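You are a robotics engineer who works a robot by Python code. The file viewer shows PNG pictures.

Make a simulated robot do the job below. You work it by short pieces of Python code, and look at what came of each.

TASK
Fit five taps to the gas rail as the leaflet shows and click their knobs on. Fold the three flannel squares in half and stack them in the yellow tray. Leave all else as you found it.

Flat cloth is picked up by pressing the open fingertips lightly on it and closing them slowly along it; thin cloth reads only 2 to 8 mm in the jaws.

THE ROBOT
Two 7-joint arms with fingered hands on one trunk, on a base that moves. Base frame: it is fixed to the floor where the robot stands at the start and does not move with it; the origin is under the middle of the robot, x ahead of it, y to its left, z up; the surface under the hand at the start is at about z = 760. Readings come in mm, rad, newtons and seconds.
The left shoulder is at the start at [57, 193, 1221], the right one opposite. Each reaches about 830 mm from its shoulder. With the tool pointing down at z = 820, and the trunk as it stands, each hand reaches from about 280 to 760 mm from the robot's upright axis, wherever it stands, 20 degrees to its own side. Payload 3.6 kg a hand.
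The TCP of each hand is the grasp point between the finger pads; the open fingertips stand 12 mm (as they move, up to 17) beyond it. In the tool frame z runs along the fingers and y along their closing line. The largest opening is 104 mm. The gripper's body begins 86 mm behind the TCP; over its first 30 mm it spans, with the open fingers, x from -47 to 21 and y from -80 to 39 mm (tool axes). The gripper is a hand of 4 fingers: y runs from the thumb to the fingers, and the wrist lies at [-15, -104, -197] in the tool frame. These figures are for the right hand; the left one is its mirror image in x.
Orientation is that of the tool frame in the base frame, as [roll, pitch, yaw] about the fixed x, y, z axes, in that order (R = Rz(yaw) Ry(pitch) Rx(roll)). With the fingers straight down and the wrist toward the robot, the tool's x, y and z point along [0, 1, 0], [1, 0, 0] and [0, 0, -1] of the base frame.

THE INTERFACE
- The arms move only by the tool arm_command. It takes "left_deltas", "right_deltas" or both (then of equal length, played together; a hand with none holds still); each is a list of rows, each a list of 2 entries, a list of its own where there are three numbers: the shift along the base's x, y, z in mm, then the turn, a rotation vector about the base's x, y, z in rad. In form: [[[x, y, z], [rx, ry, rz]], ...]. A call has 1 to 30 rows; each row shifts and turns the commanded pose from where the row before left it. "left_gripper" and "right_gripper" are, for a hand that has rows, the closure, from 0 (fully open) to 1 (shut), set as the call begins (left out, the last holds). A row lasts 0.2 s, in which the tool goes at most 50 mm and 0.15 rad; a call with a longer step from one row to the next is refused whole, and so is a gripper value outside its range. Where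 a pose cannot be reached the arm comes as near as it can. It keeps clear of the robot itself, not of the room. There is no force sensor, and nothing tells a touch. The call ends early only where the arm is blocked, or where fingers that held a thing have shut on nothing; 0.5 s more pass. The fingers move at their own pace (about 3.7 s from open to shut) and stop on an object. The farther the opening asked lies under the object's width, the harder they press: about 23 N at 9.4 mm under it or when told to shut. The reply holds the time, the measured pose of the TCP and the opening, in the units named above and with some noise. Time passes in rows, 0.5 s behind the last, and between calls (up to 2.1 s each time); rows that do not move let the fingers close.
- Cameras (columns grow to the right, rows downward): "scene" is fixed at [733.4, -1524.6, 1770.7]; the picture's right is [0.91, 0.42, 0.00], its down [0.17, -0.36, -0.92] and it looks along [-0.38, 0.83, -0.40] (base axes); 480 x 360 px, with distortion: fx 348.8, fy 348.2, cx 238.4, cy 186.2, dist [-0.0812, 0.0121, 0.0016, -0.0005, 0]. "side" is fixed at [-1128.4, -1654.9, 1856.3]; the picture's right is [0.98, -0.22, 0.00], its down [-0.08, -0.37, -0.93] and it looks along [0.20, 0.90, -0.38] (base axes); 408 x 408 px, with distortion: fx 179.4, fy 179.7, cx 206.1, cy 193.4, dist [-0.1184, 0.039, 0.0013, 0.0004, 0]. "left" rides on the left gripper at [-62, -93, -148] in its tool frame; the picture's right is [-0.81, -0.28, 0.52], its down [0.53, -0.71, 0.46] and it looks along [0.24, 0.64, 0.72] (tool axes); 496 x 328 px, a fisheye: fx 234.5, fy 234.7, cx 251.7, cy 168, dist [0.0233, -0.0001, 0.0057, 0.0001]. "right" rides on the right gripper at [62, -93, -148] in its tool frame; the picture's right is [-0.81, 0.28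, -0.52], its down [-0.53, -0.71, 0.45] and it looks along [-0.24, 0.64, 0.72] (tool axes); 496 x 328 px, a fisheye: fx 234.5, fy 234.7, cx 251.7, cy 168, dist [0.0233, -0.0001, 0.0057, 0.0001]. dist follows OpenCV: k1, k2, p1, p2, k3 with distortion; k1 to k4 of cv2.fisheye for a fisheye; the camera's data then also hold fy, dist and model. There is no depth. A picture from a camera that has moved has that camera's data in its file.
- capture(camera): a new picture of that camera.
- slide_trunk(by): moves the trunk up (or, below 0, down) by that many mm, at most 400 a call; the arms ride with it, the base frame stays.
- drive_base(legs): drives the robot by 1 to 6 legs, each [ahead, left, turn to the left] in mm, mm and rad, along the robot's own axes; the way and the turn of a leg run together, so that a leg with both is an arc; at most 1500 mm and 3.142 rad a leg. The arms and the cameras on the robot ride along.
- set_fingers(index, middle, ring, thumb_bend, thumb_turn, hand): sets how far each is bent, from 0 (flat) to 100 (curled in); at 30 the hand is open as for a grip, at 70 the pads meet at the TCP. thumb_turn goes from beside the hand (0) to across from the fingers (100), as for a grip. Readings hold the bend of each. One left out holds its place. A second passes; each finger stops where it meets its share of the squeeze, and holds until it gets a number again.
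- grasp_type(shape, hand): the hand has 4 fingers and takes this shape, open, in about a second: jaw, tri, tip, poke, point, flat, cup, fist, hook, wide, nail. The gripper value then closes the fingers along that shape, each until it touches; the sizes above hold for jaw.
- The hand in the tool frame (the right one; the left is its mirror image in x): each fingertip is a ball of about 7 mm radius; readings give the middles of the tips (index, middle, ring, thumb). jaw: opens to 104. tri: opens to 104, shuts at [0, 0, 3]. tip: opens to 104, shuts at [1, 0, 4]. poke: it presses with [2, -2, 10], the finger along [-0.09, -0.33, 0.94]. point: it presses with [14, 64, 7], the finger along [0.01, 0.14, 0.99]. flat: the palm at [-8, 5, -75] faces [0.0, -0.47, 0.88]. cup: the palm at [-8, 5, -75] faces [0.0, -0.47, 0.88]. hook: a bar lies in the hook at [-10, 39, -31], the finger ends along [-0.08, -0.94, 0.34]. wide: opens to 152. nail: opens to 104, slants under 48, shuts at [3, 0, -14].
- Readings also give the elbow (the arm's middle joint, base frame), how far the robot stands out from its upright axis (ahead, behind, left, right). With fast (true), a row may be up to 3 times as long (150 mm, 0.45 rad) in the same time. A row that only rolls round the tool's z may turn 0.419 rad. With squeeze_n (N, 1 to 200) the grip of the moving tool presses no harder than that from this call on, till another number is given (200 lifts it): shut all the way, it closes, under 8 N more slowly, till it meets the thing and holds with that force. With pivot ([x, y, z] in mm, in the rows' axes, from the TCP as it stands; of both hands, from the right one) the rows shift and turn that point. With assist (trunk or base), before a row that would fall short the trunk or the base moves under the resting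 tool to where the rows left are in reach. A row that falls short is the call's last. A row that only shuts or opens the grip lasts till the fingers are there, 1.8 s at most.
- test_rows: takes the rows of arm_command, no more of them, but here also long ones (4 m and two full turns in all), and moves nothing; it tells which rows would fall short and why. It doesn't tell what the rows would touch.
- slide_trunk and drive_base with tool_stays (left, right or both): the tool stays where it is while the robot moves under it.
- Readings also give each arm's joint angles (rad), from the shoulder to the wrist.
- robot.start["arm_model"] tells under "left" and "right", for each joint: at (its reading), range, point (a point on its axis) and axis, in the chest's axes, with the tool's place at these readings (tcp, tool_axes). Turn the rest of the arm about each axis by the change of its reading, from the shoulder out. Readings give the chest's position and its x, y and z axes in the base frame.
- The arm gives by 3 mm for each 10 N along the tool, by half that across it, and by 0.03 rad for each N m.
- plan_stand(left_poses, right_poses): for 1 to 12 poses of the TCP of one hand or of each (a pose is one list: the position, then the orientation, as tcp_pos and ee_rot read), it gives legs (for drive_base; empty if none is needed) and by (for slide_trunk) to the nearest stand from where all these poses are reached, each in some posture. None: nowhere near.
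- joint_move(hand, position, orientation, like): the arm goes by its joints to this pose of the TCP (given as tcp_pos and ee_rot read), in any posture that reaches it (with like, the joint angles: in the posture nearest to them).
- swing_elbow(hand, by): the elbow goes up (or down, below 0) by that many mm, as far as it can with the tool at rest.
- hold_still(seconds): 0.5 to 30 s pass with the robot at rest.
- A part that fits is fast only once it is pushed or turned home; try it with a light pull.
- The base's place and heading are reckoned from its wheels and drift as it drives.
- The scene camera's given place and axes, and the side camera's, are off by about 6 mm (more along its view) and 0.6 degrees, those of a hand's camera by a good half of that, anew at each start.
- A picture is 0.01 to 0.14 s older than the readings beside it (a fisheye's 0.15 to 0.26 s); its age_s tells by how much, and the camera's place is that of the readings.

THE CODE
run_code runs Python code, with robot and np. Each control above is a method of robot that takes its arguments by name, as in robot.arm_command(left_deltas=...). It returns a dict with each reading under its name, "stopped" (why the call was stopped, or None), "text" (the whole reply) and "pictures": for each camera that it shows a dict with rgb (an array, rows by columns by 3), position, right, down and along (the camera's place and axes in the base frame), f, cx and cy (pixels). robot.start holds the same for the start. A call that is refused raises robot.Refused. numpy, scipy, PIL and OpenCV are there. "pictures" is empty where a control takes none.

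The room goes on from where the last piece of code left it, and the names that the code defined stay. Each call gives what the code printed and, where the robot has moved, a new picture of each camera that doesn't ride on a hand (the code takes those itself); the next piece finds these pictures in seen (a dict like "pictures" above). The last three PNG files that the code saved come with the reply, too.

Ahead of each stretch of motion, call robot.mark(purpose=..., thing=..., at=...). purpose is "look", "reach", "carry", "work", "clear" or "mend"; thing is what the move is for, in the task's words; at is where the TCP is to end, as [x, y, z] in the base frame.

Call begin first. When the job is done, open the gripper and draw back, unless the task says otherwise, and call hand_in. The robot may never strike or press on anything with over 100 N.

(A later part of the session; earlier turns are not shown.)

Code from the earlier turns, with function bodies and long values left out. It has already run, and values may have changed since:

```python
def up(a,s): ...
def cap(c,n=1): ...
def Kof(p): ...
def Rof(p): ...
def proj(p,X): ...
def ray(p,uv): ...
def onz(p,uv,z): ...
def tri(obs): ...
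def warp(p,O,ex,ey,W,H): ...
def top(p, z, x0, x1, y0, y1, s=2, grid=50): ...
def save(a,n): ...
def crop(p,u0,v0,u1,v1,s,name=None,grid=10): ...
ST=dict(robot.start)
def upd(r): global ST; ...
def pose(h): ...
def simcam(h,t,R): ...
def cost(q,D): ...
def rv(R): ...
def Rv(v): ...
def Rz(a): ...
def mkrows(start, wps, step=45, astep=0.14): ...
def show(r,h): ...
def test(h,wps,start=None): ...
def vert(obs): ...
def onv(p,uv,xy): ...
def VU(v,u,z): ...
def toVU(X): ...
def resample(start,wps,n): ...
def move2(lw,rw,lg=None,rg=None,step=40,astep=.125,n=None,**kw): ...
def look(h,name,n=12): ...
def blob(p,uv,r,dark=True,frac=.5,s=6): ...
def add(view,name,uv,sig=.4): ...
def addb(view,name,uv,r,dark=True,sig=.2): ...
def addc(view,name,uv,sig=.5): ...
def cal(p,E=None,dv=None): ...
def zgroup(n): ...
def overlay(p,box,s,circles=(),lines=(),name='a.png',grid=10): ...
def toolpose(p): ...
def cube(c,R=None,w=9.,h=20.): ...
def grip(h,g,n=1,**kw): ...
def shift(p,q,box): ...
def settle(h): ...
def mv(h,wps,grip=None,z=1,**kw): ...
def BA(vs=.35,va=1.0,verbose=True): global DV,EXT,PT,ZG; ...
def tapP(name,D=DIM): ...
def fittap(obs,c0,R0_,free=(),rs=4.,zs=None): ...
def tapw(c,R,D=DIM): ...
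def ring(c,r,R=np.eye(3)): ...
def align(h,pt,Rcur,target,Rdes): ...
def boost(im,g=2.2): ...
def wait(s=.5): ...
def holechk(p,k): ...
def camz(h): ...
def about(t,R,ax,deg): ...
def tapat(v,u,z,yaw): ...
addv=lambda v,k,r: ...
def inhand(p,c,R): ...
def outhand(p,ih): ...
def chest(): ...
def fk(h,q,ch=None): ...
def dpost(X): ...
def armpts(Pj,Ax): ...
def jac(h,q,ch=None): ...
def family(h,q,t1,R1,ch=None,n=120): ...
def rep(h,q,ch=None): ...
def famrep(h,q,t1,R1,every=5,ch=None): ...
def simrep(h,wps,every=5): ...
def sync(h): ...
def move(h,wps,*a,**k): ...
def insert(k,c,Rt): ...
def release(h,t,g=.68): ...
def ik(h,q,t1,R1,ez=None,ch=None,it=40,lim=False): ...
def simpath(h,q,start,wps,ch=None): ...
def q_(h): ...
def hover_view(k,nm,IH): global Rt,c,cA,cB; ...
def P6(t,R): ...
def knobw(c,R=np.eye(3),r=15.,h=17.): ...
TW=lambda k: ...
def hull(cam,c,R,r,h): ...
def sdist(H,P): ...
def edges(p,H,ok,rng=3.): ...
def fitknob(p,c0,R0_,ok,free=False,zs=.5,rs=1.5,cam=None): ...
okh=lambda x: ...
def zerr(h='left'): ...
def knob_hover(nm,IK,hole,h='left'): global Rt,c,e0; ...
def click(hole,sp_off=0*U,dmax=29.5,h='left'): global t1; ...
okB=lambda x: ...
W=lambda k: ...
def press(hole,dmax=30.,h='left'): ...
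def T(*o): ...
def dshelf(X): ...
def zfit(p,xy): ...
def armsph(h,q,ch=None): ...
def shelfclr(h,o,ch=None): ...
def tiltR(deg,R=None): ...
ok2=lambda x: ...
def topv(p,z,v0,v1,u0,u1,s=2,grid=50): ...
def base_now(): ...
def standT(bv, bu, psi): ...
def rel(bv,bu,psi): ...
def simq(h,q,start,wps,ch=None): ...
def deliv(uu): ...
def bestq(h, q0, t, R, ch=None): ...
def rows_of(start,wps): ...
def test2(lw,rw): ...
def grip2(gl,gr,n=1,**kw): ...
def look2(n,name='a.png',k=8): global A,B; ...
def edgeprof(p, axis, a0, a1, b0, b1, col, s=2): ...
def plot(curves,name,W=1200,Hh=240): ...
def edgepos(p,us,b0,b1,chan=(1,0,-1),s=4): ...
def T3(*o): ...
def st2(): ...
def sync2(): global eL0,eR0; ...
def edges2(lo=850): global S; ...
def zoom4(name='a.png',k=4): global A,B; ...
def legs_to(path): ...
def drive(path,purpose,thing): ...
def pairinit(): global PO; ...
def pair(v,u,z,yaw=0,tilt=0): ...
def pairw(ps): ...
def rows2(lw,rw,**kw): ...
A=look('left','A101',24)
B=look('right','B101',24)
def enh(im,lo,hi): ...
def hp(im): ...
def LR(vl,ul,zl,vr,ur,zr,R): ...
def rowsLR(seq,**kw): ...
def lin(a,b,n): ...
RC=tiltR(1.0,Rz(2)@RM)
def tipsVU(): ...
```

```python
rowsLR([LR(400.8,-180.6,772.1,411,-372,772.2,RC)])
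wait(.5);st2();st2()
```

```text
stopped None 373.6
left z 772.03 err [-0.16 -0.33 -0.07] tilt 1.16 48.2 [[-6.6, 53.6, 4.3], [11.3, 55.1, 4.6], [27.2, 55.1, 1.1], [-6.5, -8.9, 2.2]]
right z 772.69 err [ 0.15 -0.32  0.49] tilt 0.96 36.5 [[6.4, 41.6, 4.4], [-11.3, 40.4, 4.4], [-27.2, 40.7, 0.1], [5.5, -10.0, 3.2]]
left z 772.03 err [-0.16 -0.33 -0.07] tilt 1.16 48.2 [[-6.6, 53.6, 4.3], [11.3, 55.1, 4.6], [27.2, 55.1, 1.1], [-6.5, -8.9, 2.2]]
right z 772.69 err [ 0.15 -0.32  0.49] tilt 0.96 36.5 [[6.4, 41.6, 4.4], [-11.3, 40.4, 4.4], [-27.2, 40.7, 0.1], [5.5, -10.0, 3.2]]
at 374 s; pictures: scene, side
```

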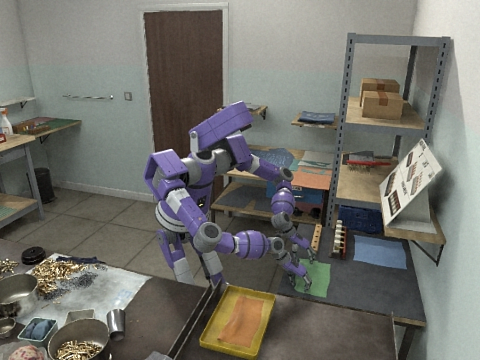

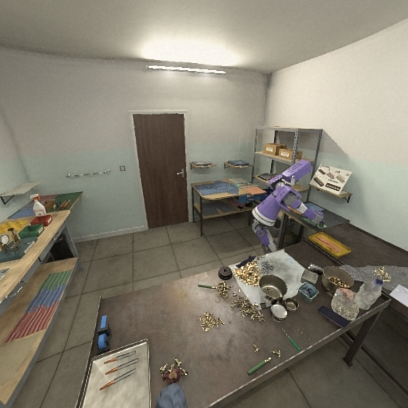

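```python
rowsLR([LR(400.8,-180.6,771.8,411,-372,772.2,RC)])
robot.mark(purpose='work',thing='green flannel square',at=list(VU(406,-276,772)))
upd(robot.set_fingers(index=50,middle=50,ring=50,hand='left'))
upd(robot.set_fingers(index=55,middle=55,ring=55,hand='right'))
wait(.5);st2();print(ST['left_bend'],ST['right_bend'])
zoom4()
look2(201,'b.png')
```

```text
stopped None 374.4
left z 772.42 err [ 0.49 -0.47  0.62] tilt 1.34 32.6 [[-6.5, 38.0, 5.1], [10.8, 35.2, 4.0], [26.6, 34.2, -0.2], [-5.3, -9.6, 2.1]]
right z 772.89 err [ 0.29 -0.29  0.69] tilt 0.97 23.0 [[5.3, 26.6, 4.4], [-11.3, 28.3, 4.5], [-27.5, 28.4, 0.4], [5.8, -11.5, 2.3]]
[46.0, 49.0, 50.0, 68.0, 98.0] [54.0, 54.0, 55.0, 67.0, 98.0]
at 378 s; pictures: scene, side, a.png, b.png
```

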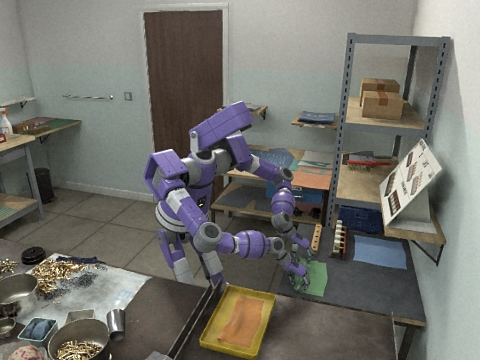

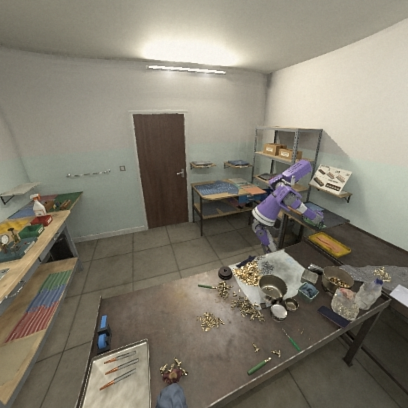

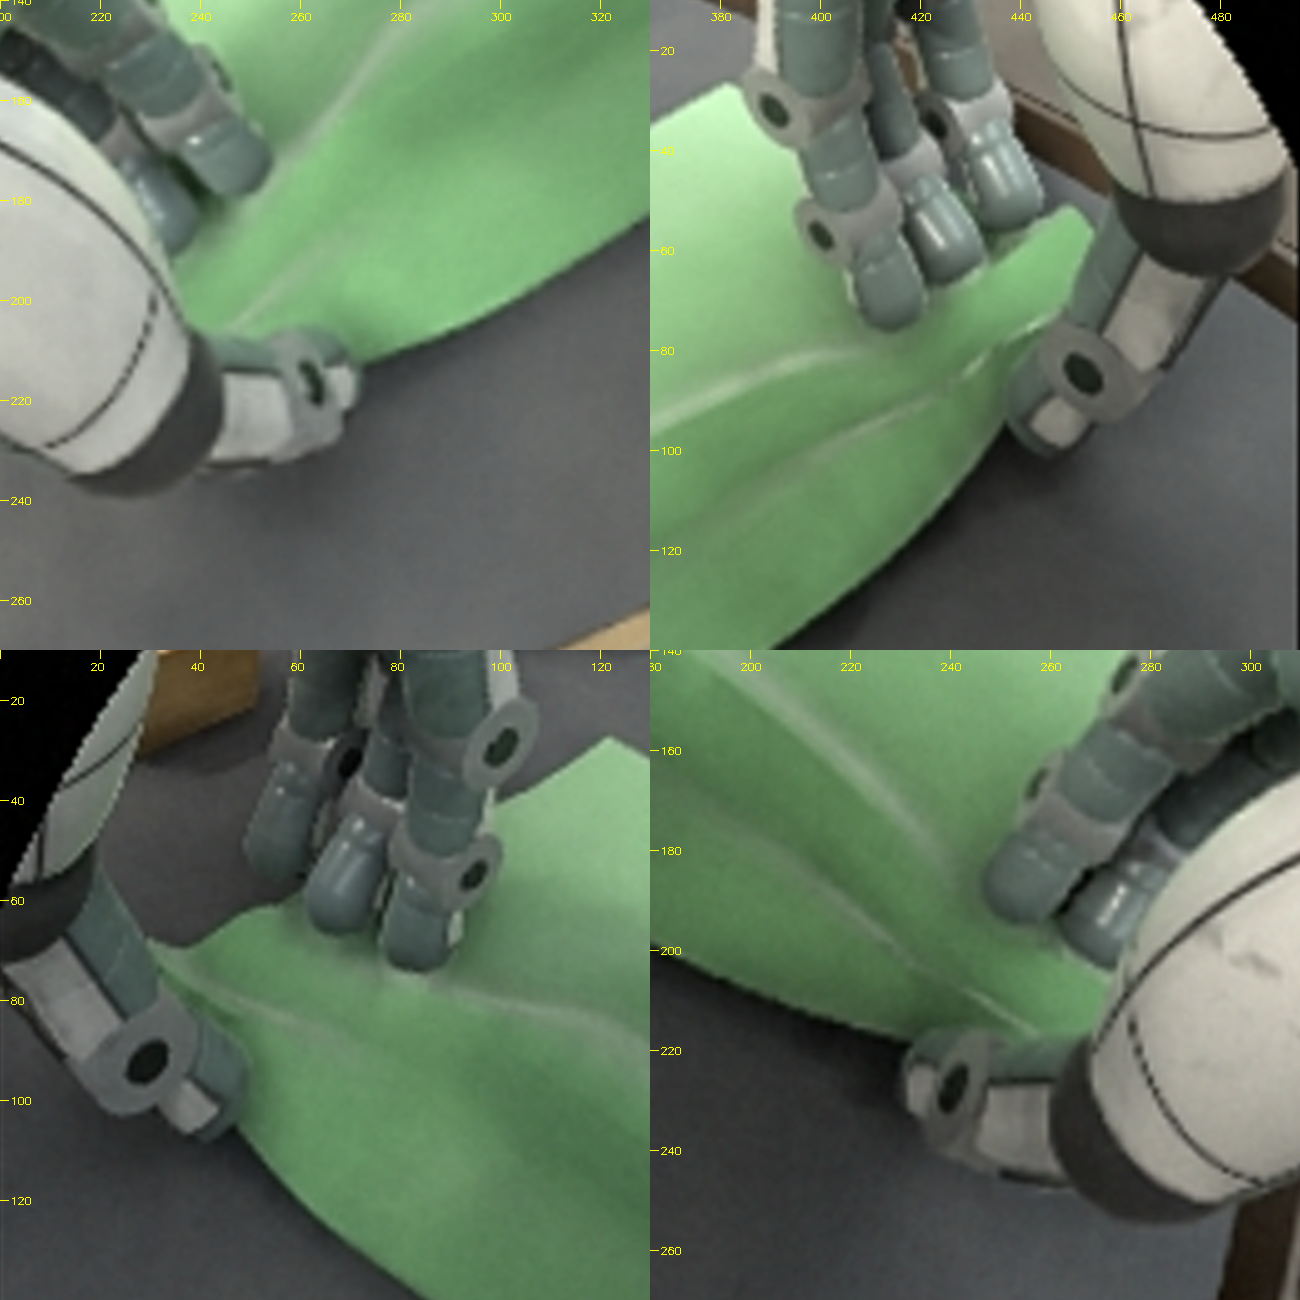

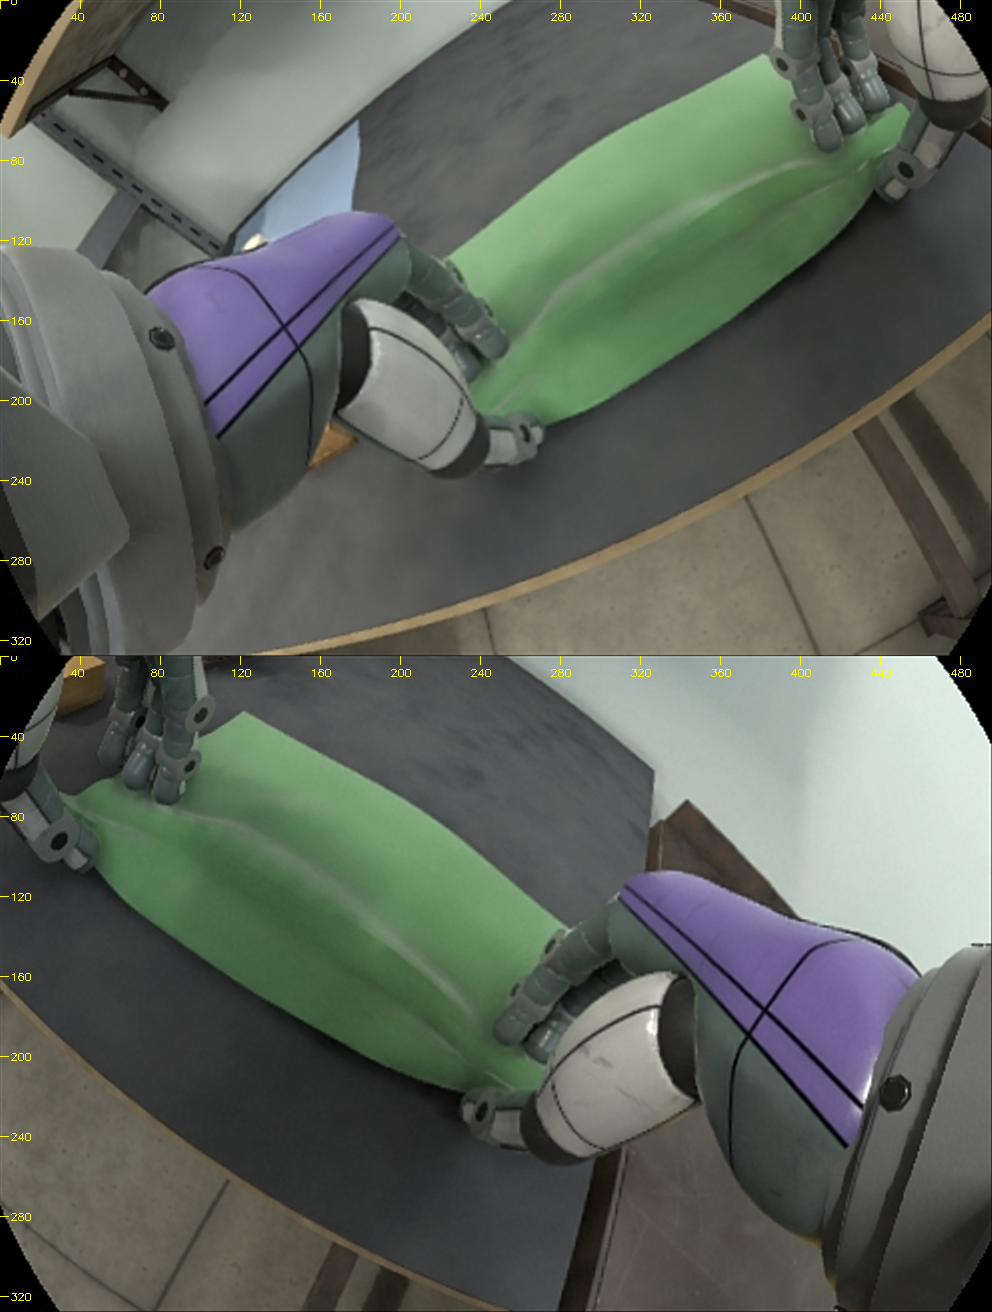

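```python
ta=topv(A,764,370,570,-430,-130,3);tb=topv(B,764,370,570,-430,-130,3)
save(np.vstack([boost(ta,1.0),boost(tb,1.3)]),'a.png')
sc=look('scene','S',8)
save(crop(sc,280,250,345,310,14,None,10),'b.png')
```

```text
Traceback (most recent call last):
  File "code173", line 4, in <module>
    sc=look('scene','S',8)
  File "code11", line 28, in look
    p['h']=h;p['cmd']=(CMD[h][0].copy(),CMD[h][1].copy());p['nread']=len(ts)
                       ~~~^^^
KeyError: 'scene'
at 378 s; pictures: a.png
```

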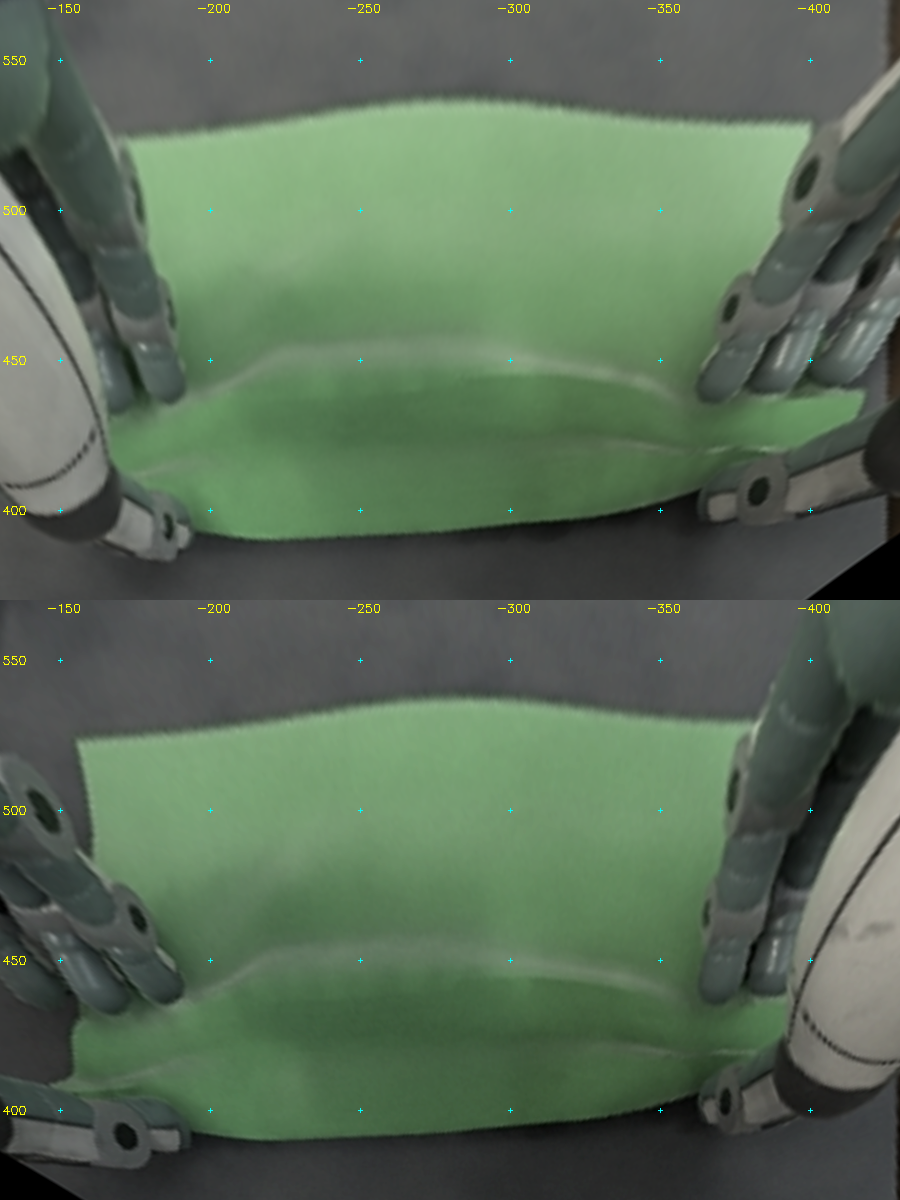

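```python
upd(robot.set_fingers(index=63,middle=63,ring=63,hand='left'))
upd(robot.set_fingers(index=64,middle=64,ring=64,hand='right'))
wait(.5);st2();print(ST['left_bend'],ST['right_bend'])
zoom4()
ta=topv(A,764,370,570,-430,-130,3);tb=topv(B,764,370,570,-430,-130,3)
save(np.vstack([boost(ta,1.0),boost(tb,1.3)]),'b.png')
```

```text
left z 772.76 err [ 0.44 -0.39  0.96] tilt 1.24 12.7 [[-6.4, 15.6, 4.2], [11.5, 16.4, 4.0], [27.4, 16.7, -0.2], [-6.0, -12.2, 3.6]]
right z 772.99 err [ 0.27 -0.24  0.79] tilt 0.96 11.3 [[5.7, 15.0, 4.4], [-10.6, 15.8, 4.1], [-28.5, 14.7, 0.8], [6.0, -12.0, 4.0]]
[63.0, 63.0, 63.0, 67.0, 98.0] [64.0, 63.0, 64.0, 68.0, 98.0]
at 381 s; pictures: scene, side, a.png, b.png
```

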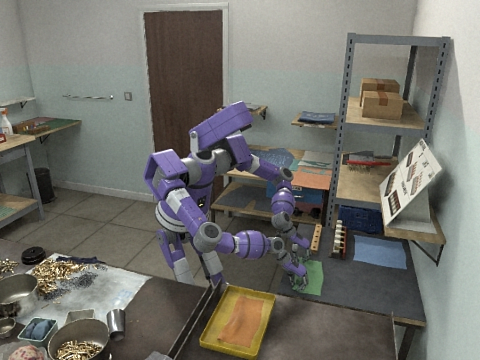

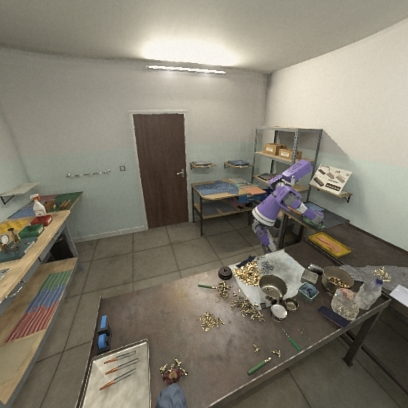

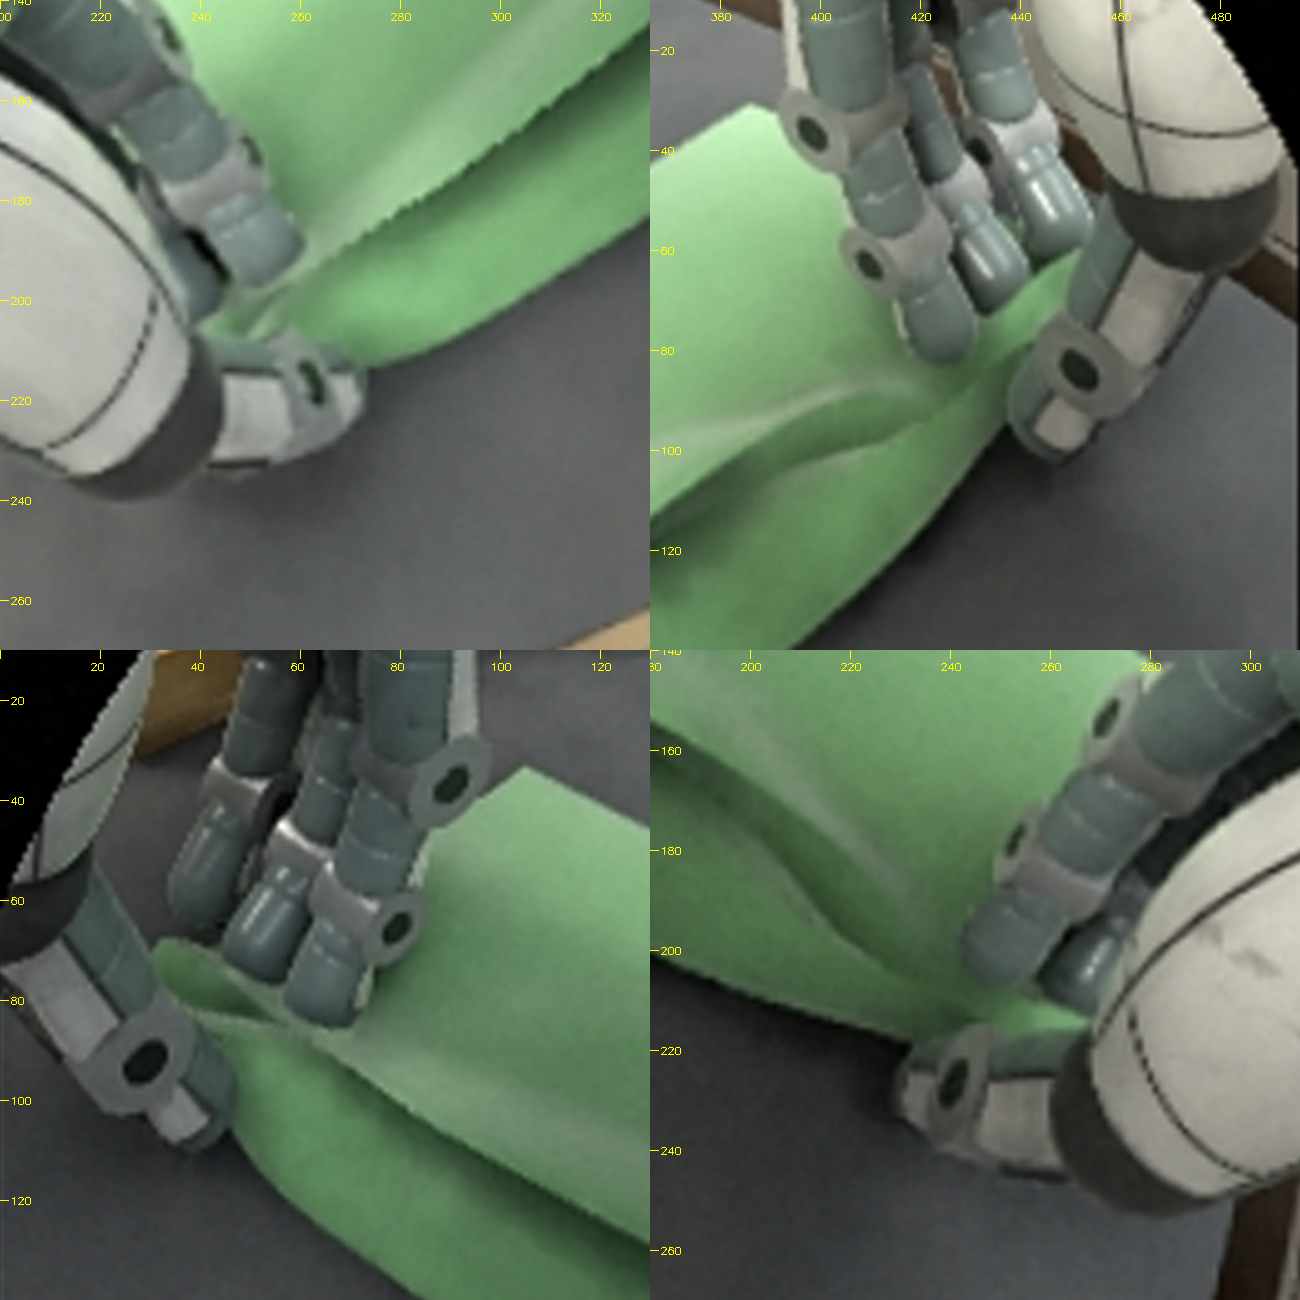

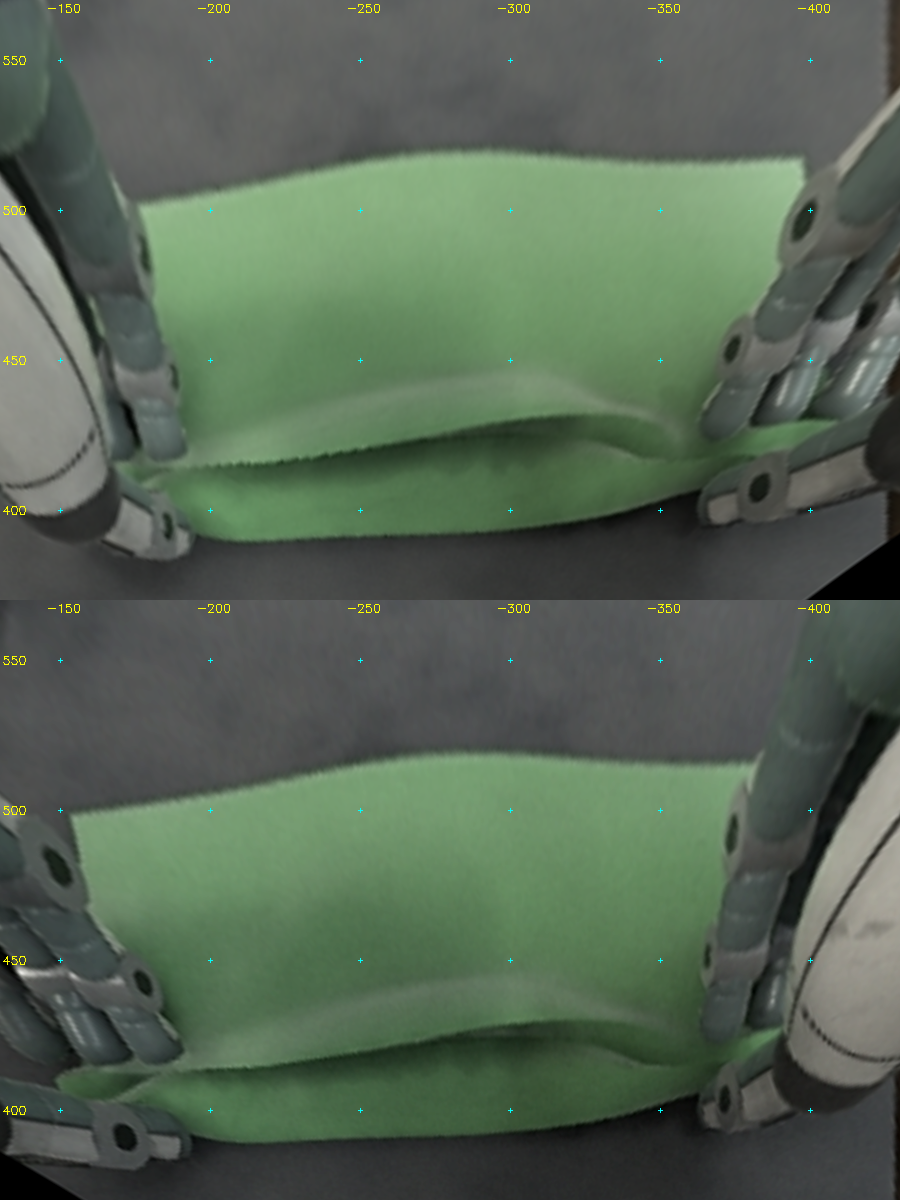

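```python
grip2(1,1,squeeze_n=7)
wait(.5);st2();print(ST['left_bend'],ST['right_bend'])
zoom4()
```

```text
left t=382.5 stopped: None tcp [ 420.2 -129.2  774.5] err [-0.07 -0.26  2.7 ] rot err [-0.14 -0.32 -0.13] grip 0.0
right t=382.5 stopped: None tcp [ 454.5 -316.8  774.6] err [0.12 0.75 2.4 ] rot err [ 0.15  0.02 -0.02] grip 0.0
[[-7.0, 9.6, 4.2], [11.2, 8.1, 5.1], [27.9, 1.9, 0.1], [-1.1, -8.4, 4.3]] [[7.2, 8.3, 4.5], [-11.4, 5.3, 4.0], [-26.9, 0.0, 0.7], [1.1, -9.0, 3.3]]
left z 773.99 err [ 0.08 -0.75  2.19] tilt 1.23 0.0 [[-7.0, 9.6, 4.2], [11.2, 8.1, 5.1], [28.1, 0.7, -0.4], [-1.1, -8.4, 4.3]]
right z 774.54 err [0.3  1.19 2.34] tilt 1.07 0.0 [[7.2, 8.3, 4.5], [-11.4, 5.3, 4.0], [-26.9, 0.0, 0.7], [1.1, -9.0, 3.3]]
[66.0, 69.0, 71.0, 70.0, 100.0] [66.0, 70.0, 72.0, 70.0, 100.0]
at 383 s; pictures: scene, side, a.png
```

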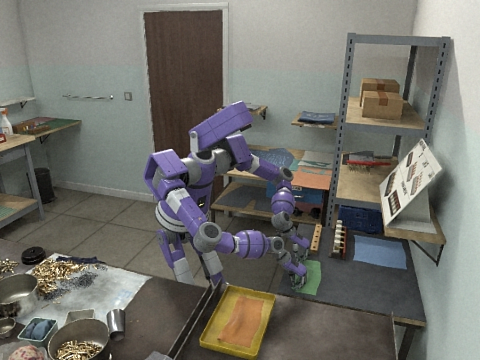

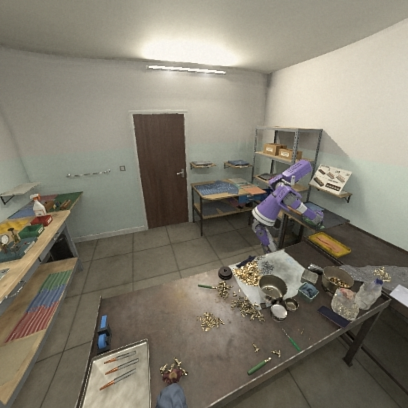

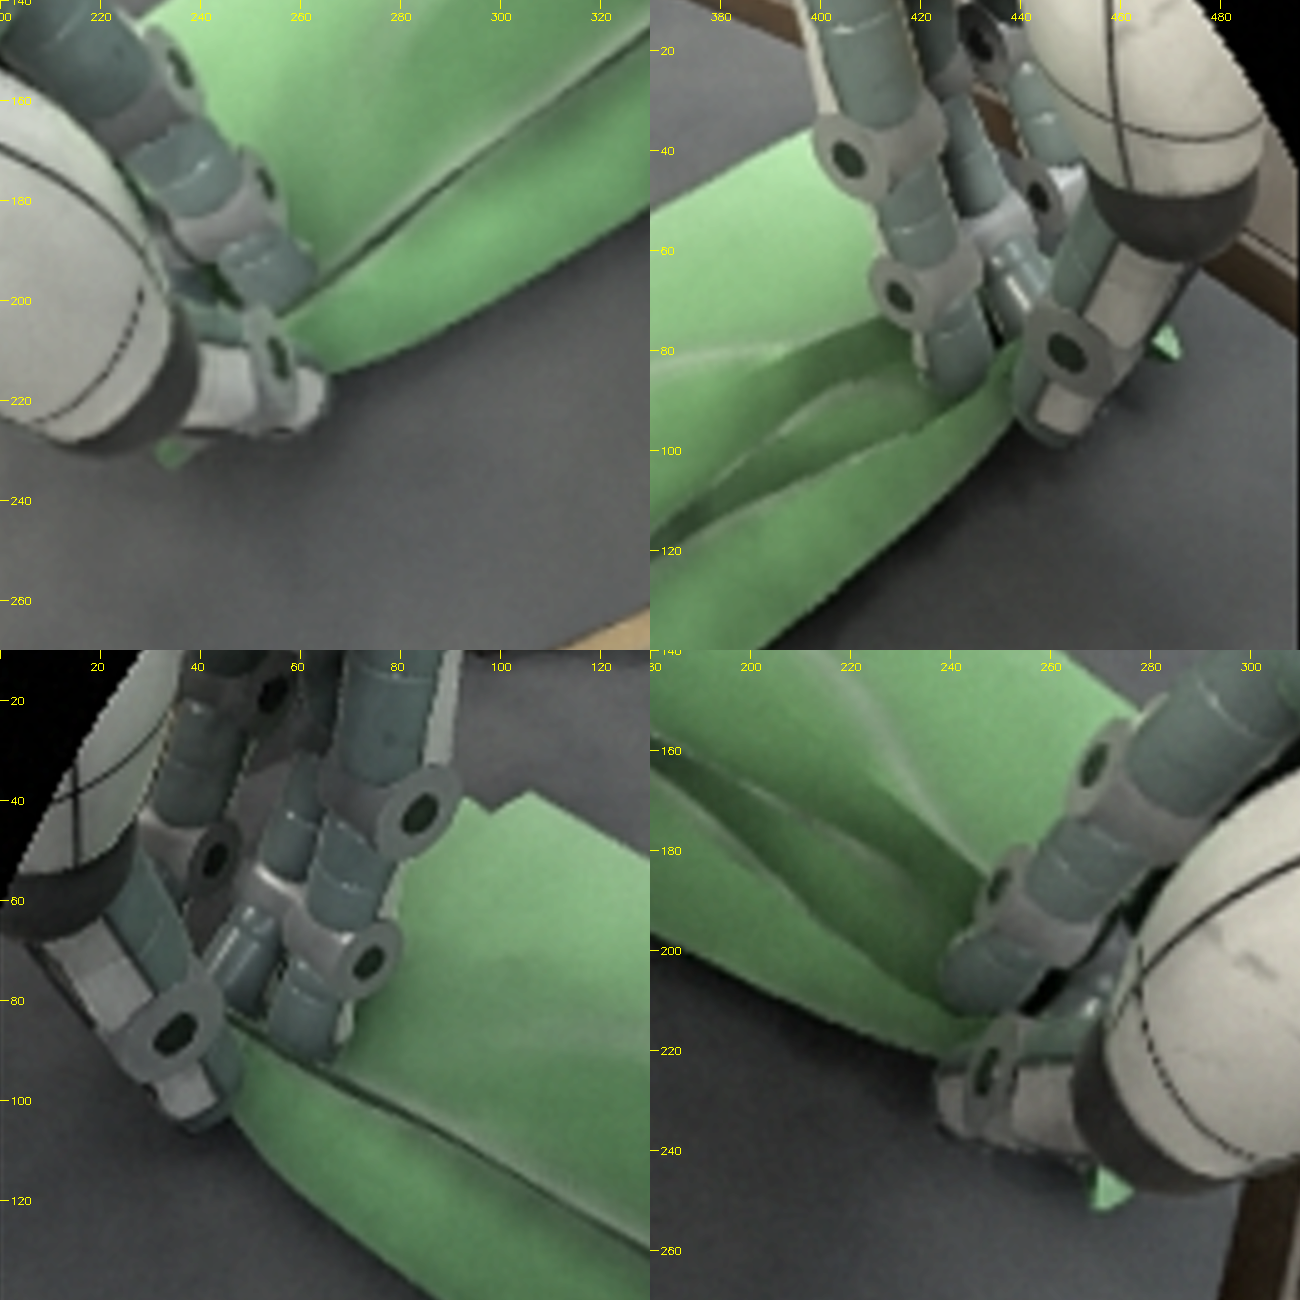

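```python
robot.mark(purpose='carry',thing='green flannel square',at=list(VU(412,-276,812)))
rowsLR([LR(401,-180.6,777,411,-372,777,RC),LR(402,-180,785,411,-372.5,785,RC),LR(405,-179.5,797,412,-373,797,RC),LR(410,-179,812,414,-373.5,812,RC)],left_gripper=1,right_gripper=1,squeeze_n=10)
wait(.5);st2()
zoom4();look2(202,'b.png')
```

```text
stopped None 384.3
left z 811.93 err [-0.3  -1.2  -0.07] tilt 1.03 0.0 [[-7.3, 9.0, 4.1], [11.2, 8.1, 5.1], [28.1, 0.7, -0.4], [-1.1, -6.5, 3.7]]
right z 812.27 err [-0.64  0.94  0.27] tilt 0.86 0.0 [[7.2, 8.3, 4.5], [-10.6, 4.7, 5.1], [-26.9, 0.0, 0.7], [1.4, -6.9, 3.2]]
at 385 s; pictures: scene, side, a.png, b.png
```

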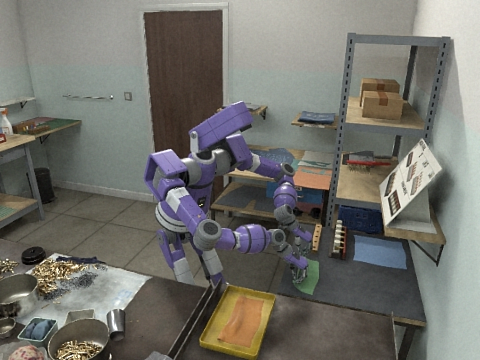

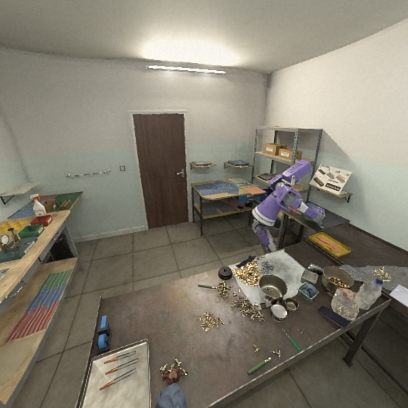

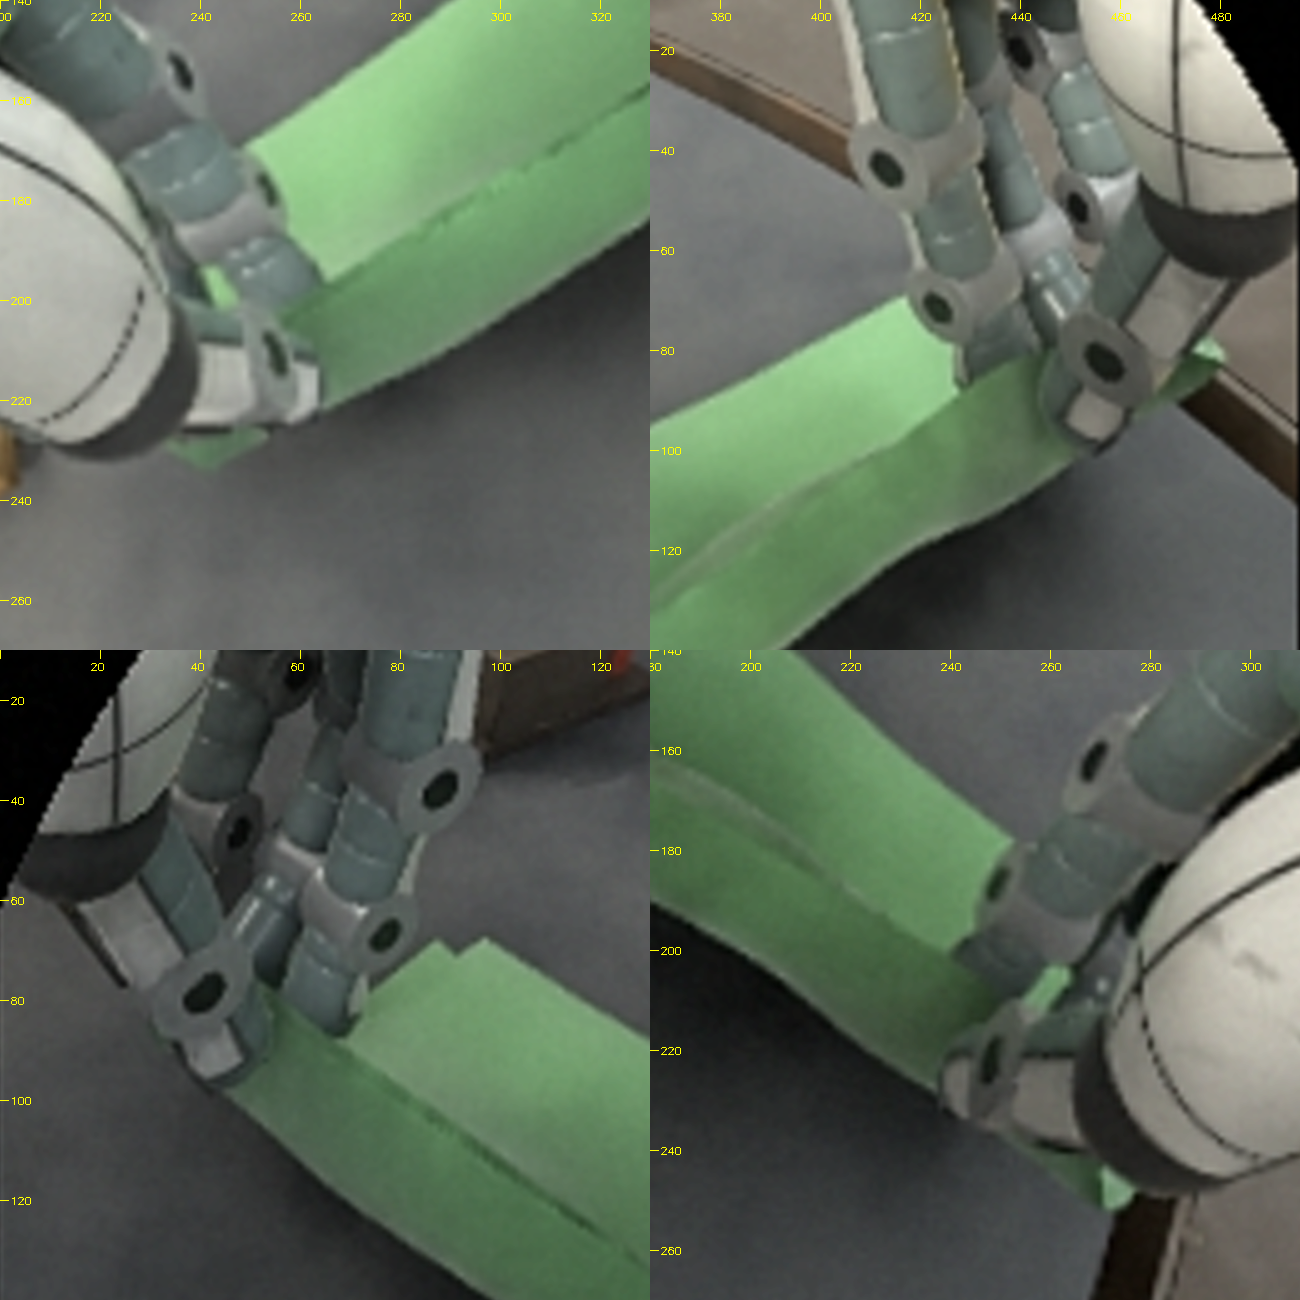

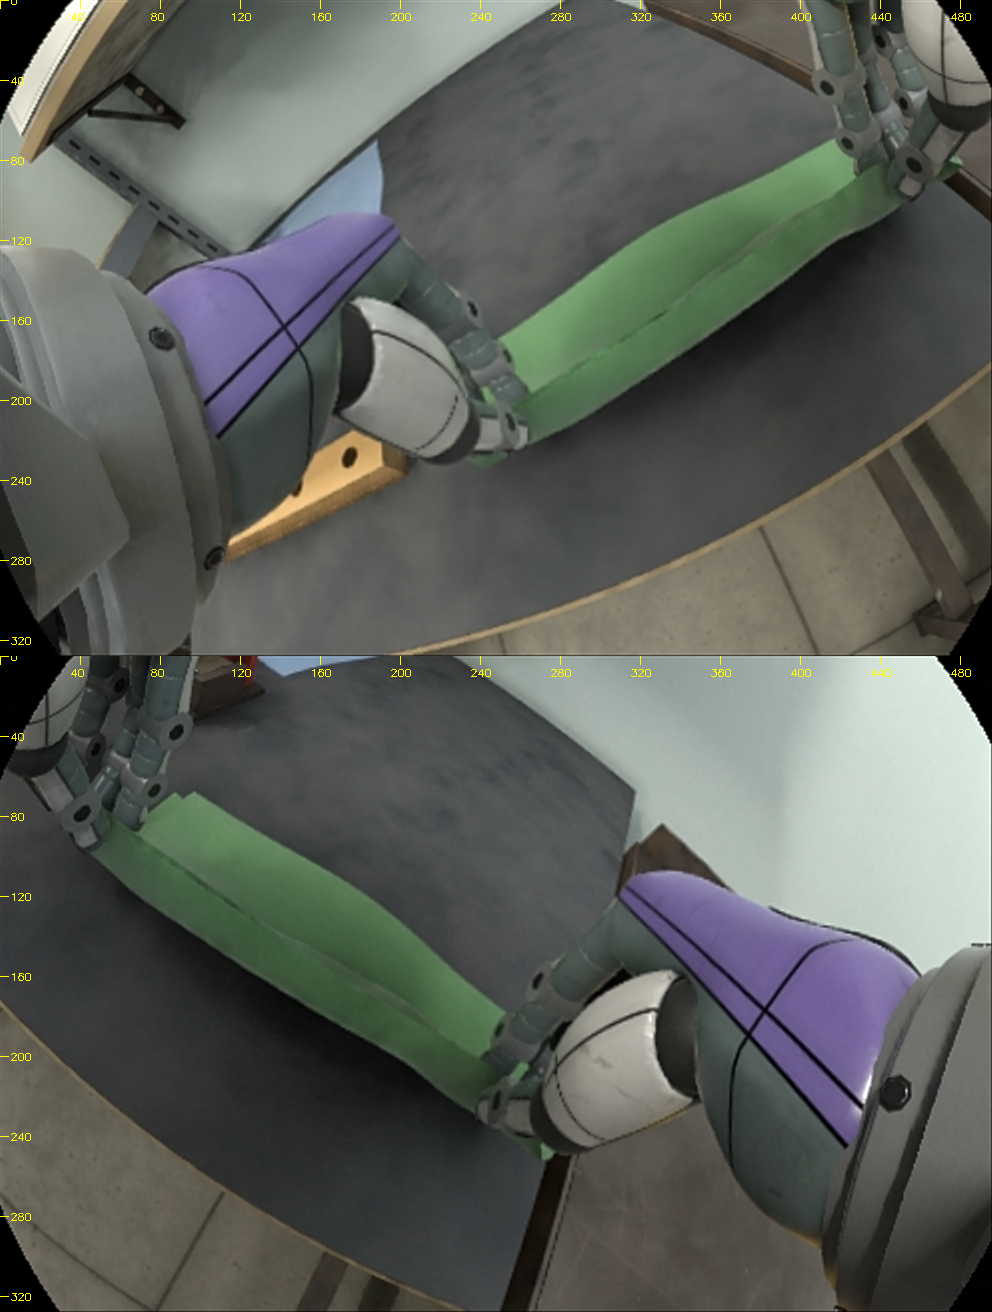

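```python
robot.mark(purpose='carry',thing='green flannel square',at=list(VU(420,-276,884)))
rowsLR([LR(414,-179.5,830,417,-373.5,830,RC),LR(418,-179.5,850,420,-373.5,850,RC),LR(420,-179.5,870,421,-373.5,870,RC),LR(420,-179.5,884,421,-373.5,884,RC)])
wait(.5);st2()
look2(203,'a.png')
def scene_avg(n=8,cam='scene'):
    ps=[robot.capture(camera=cam)['pictures'][cam] for _ in range(n)]
    p=dict(ps[0]);p['rgb']=np.mean([q['rgb'].astype(float) for q in ps],0).astype(np.uint8);p['h']=cam;return p
sc=scene_avg()
save(crop(sc,270,230,345,310,13,None,10),'b.png')
```

```text
stopped None 386.1
left z 884.36 err [-0.42 -0.83  0.36] tilt 1.10 0.0 [[-7.3, 9.0, 4.1], [11.2, 8.1, 5.1], [28.1, 0.7, -0.4], [-0.9, -6.2, 4.2]]
right z 884.29 err [-0.9   0.42  0.29] tilt 0.82 0.0 [[7.2, 8.3, 4.5], [-10.6, 4.7, 5.1], [-26.9, 0.0, 0.7], [1.4, -6.9, 3.2]]
at 389 s; pictures: scene, side, a.png, b.png
```

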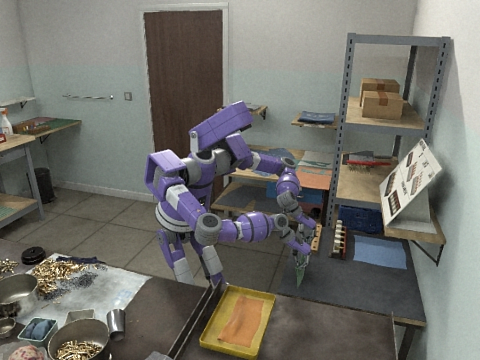

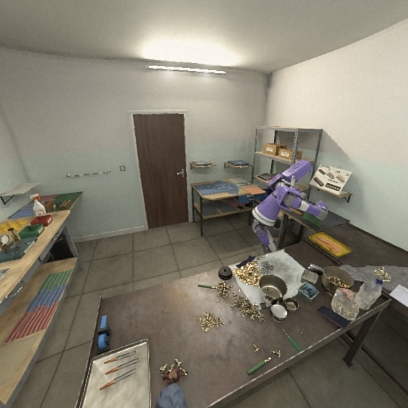

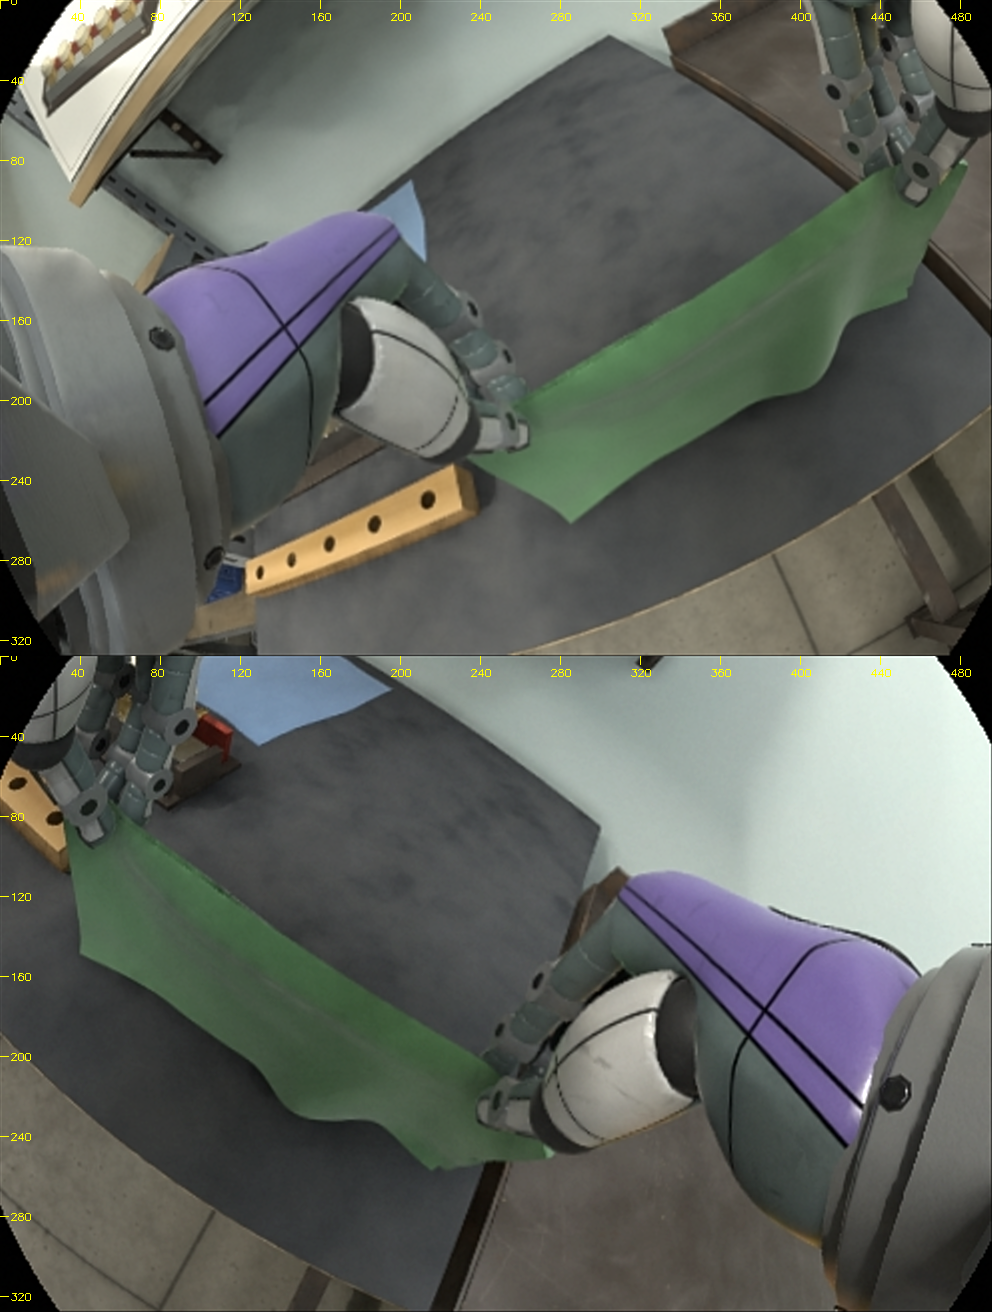

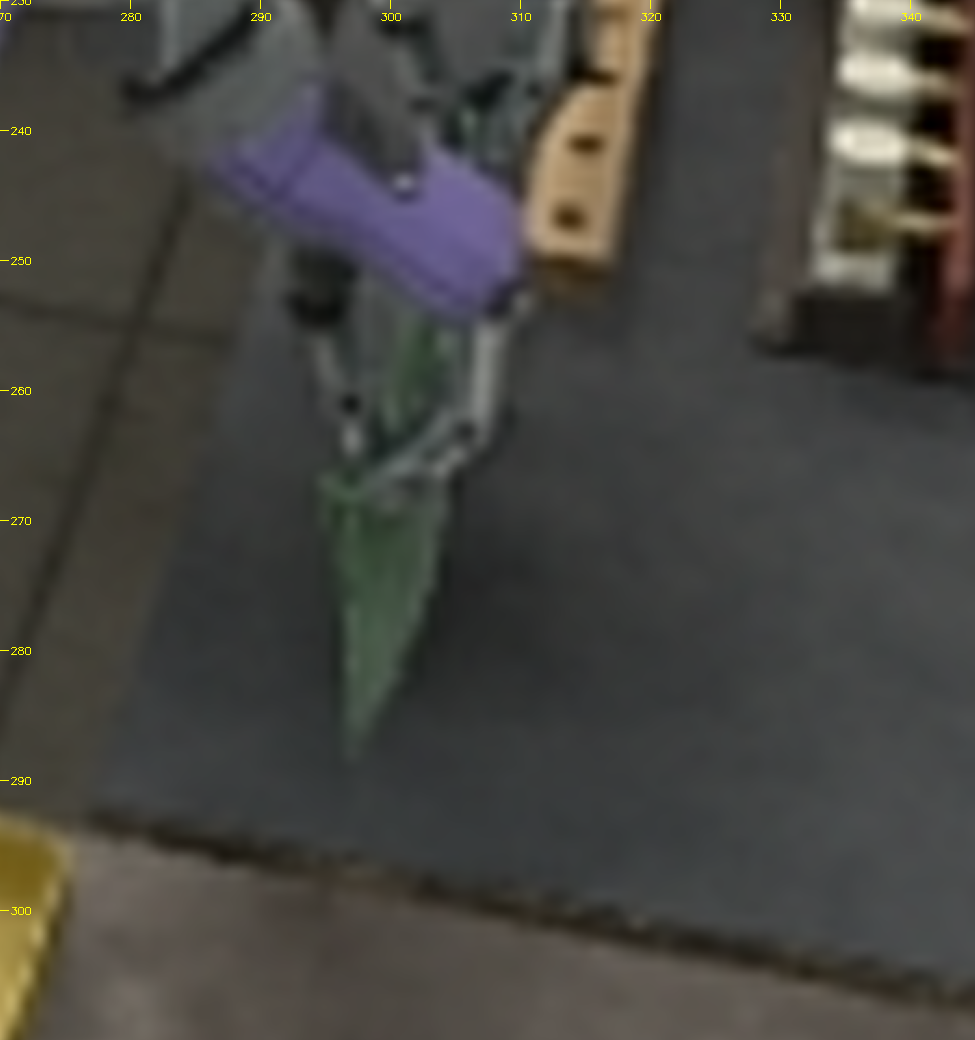

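```python
print(T3((A,(285.5,260.5)),(B,(40,148))))
print(T3((A,(453,148)),(B,(216,256.5))))
print(T3((A,(483,83)),(B,(276,250))))
save(np.vstack([np.hstack([boost(crop(A,220,180,340,280,5,None,20),1.3),boost(crop(A,376,70,496,170,5,None,20),1.3)]),np.hstack([boost(crop(B,10,65,130,165,5,None,20),1.6),boost(crop(B,180,180,300,280,5,None,20),1.6)])]),'a.png')
save(topv(sc,770,100,380,-830,-450,2.5),'b.png')
print(pairinit())
```

```text
[ 419.06 -105.3   776.49]
[ 464.16 -340.36  772.95]
[ 458.65 -354.37  873.5 ]
[ 420.5 -276.5  884.     0.3    0. ]
at 389 s; pictures: a.png, b.png
```

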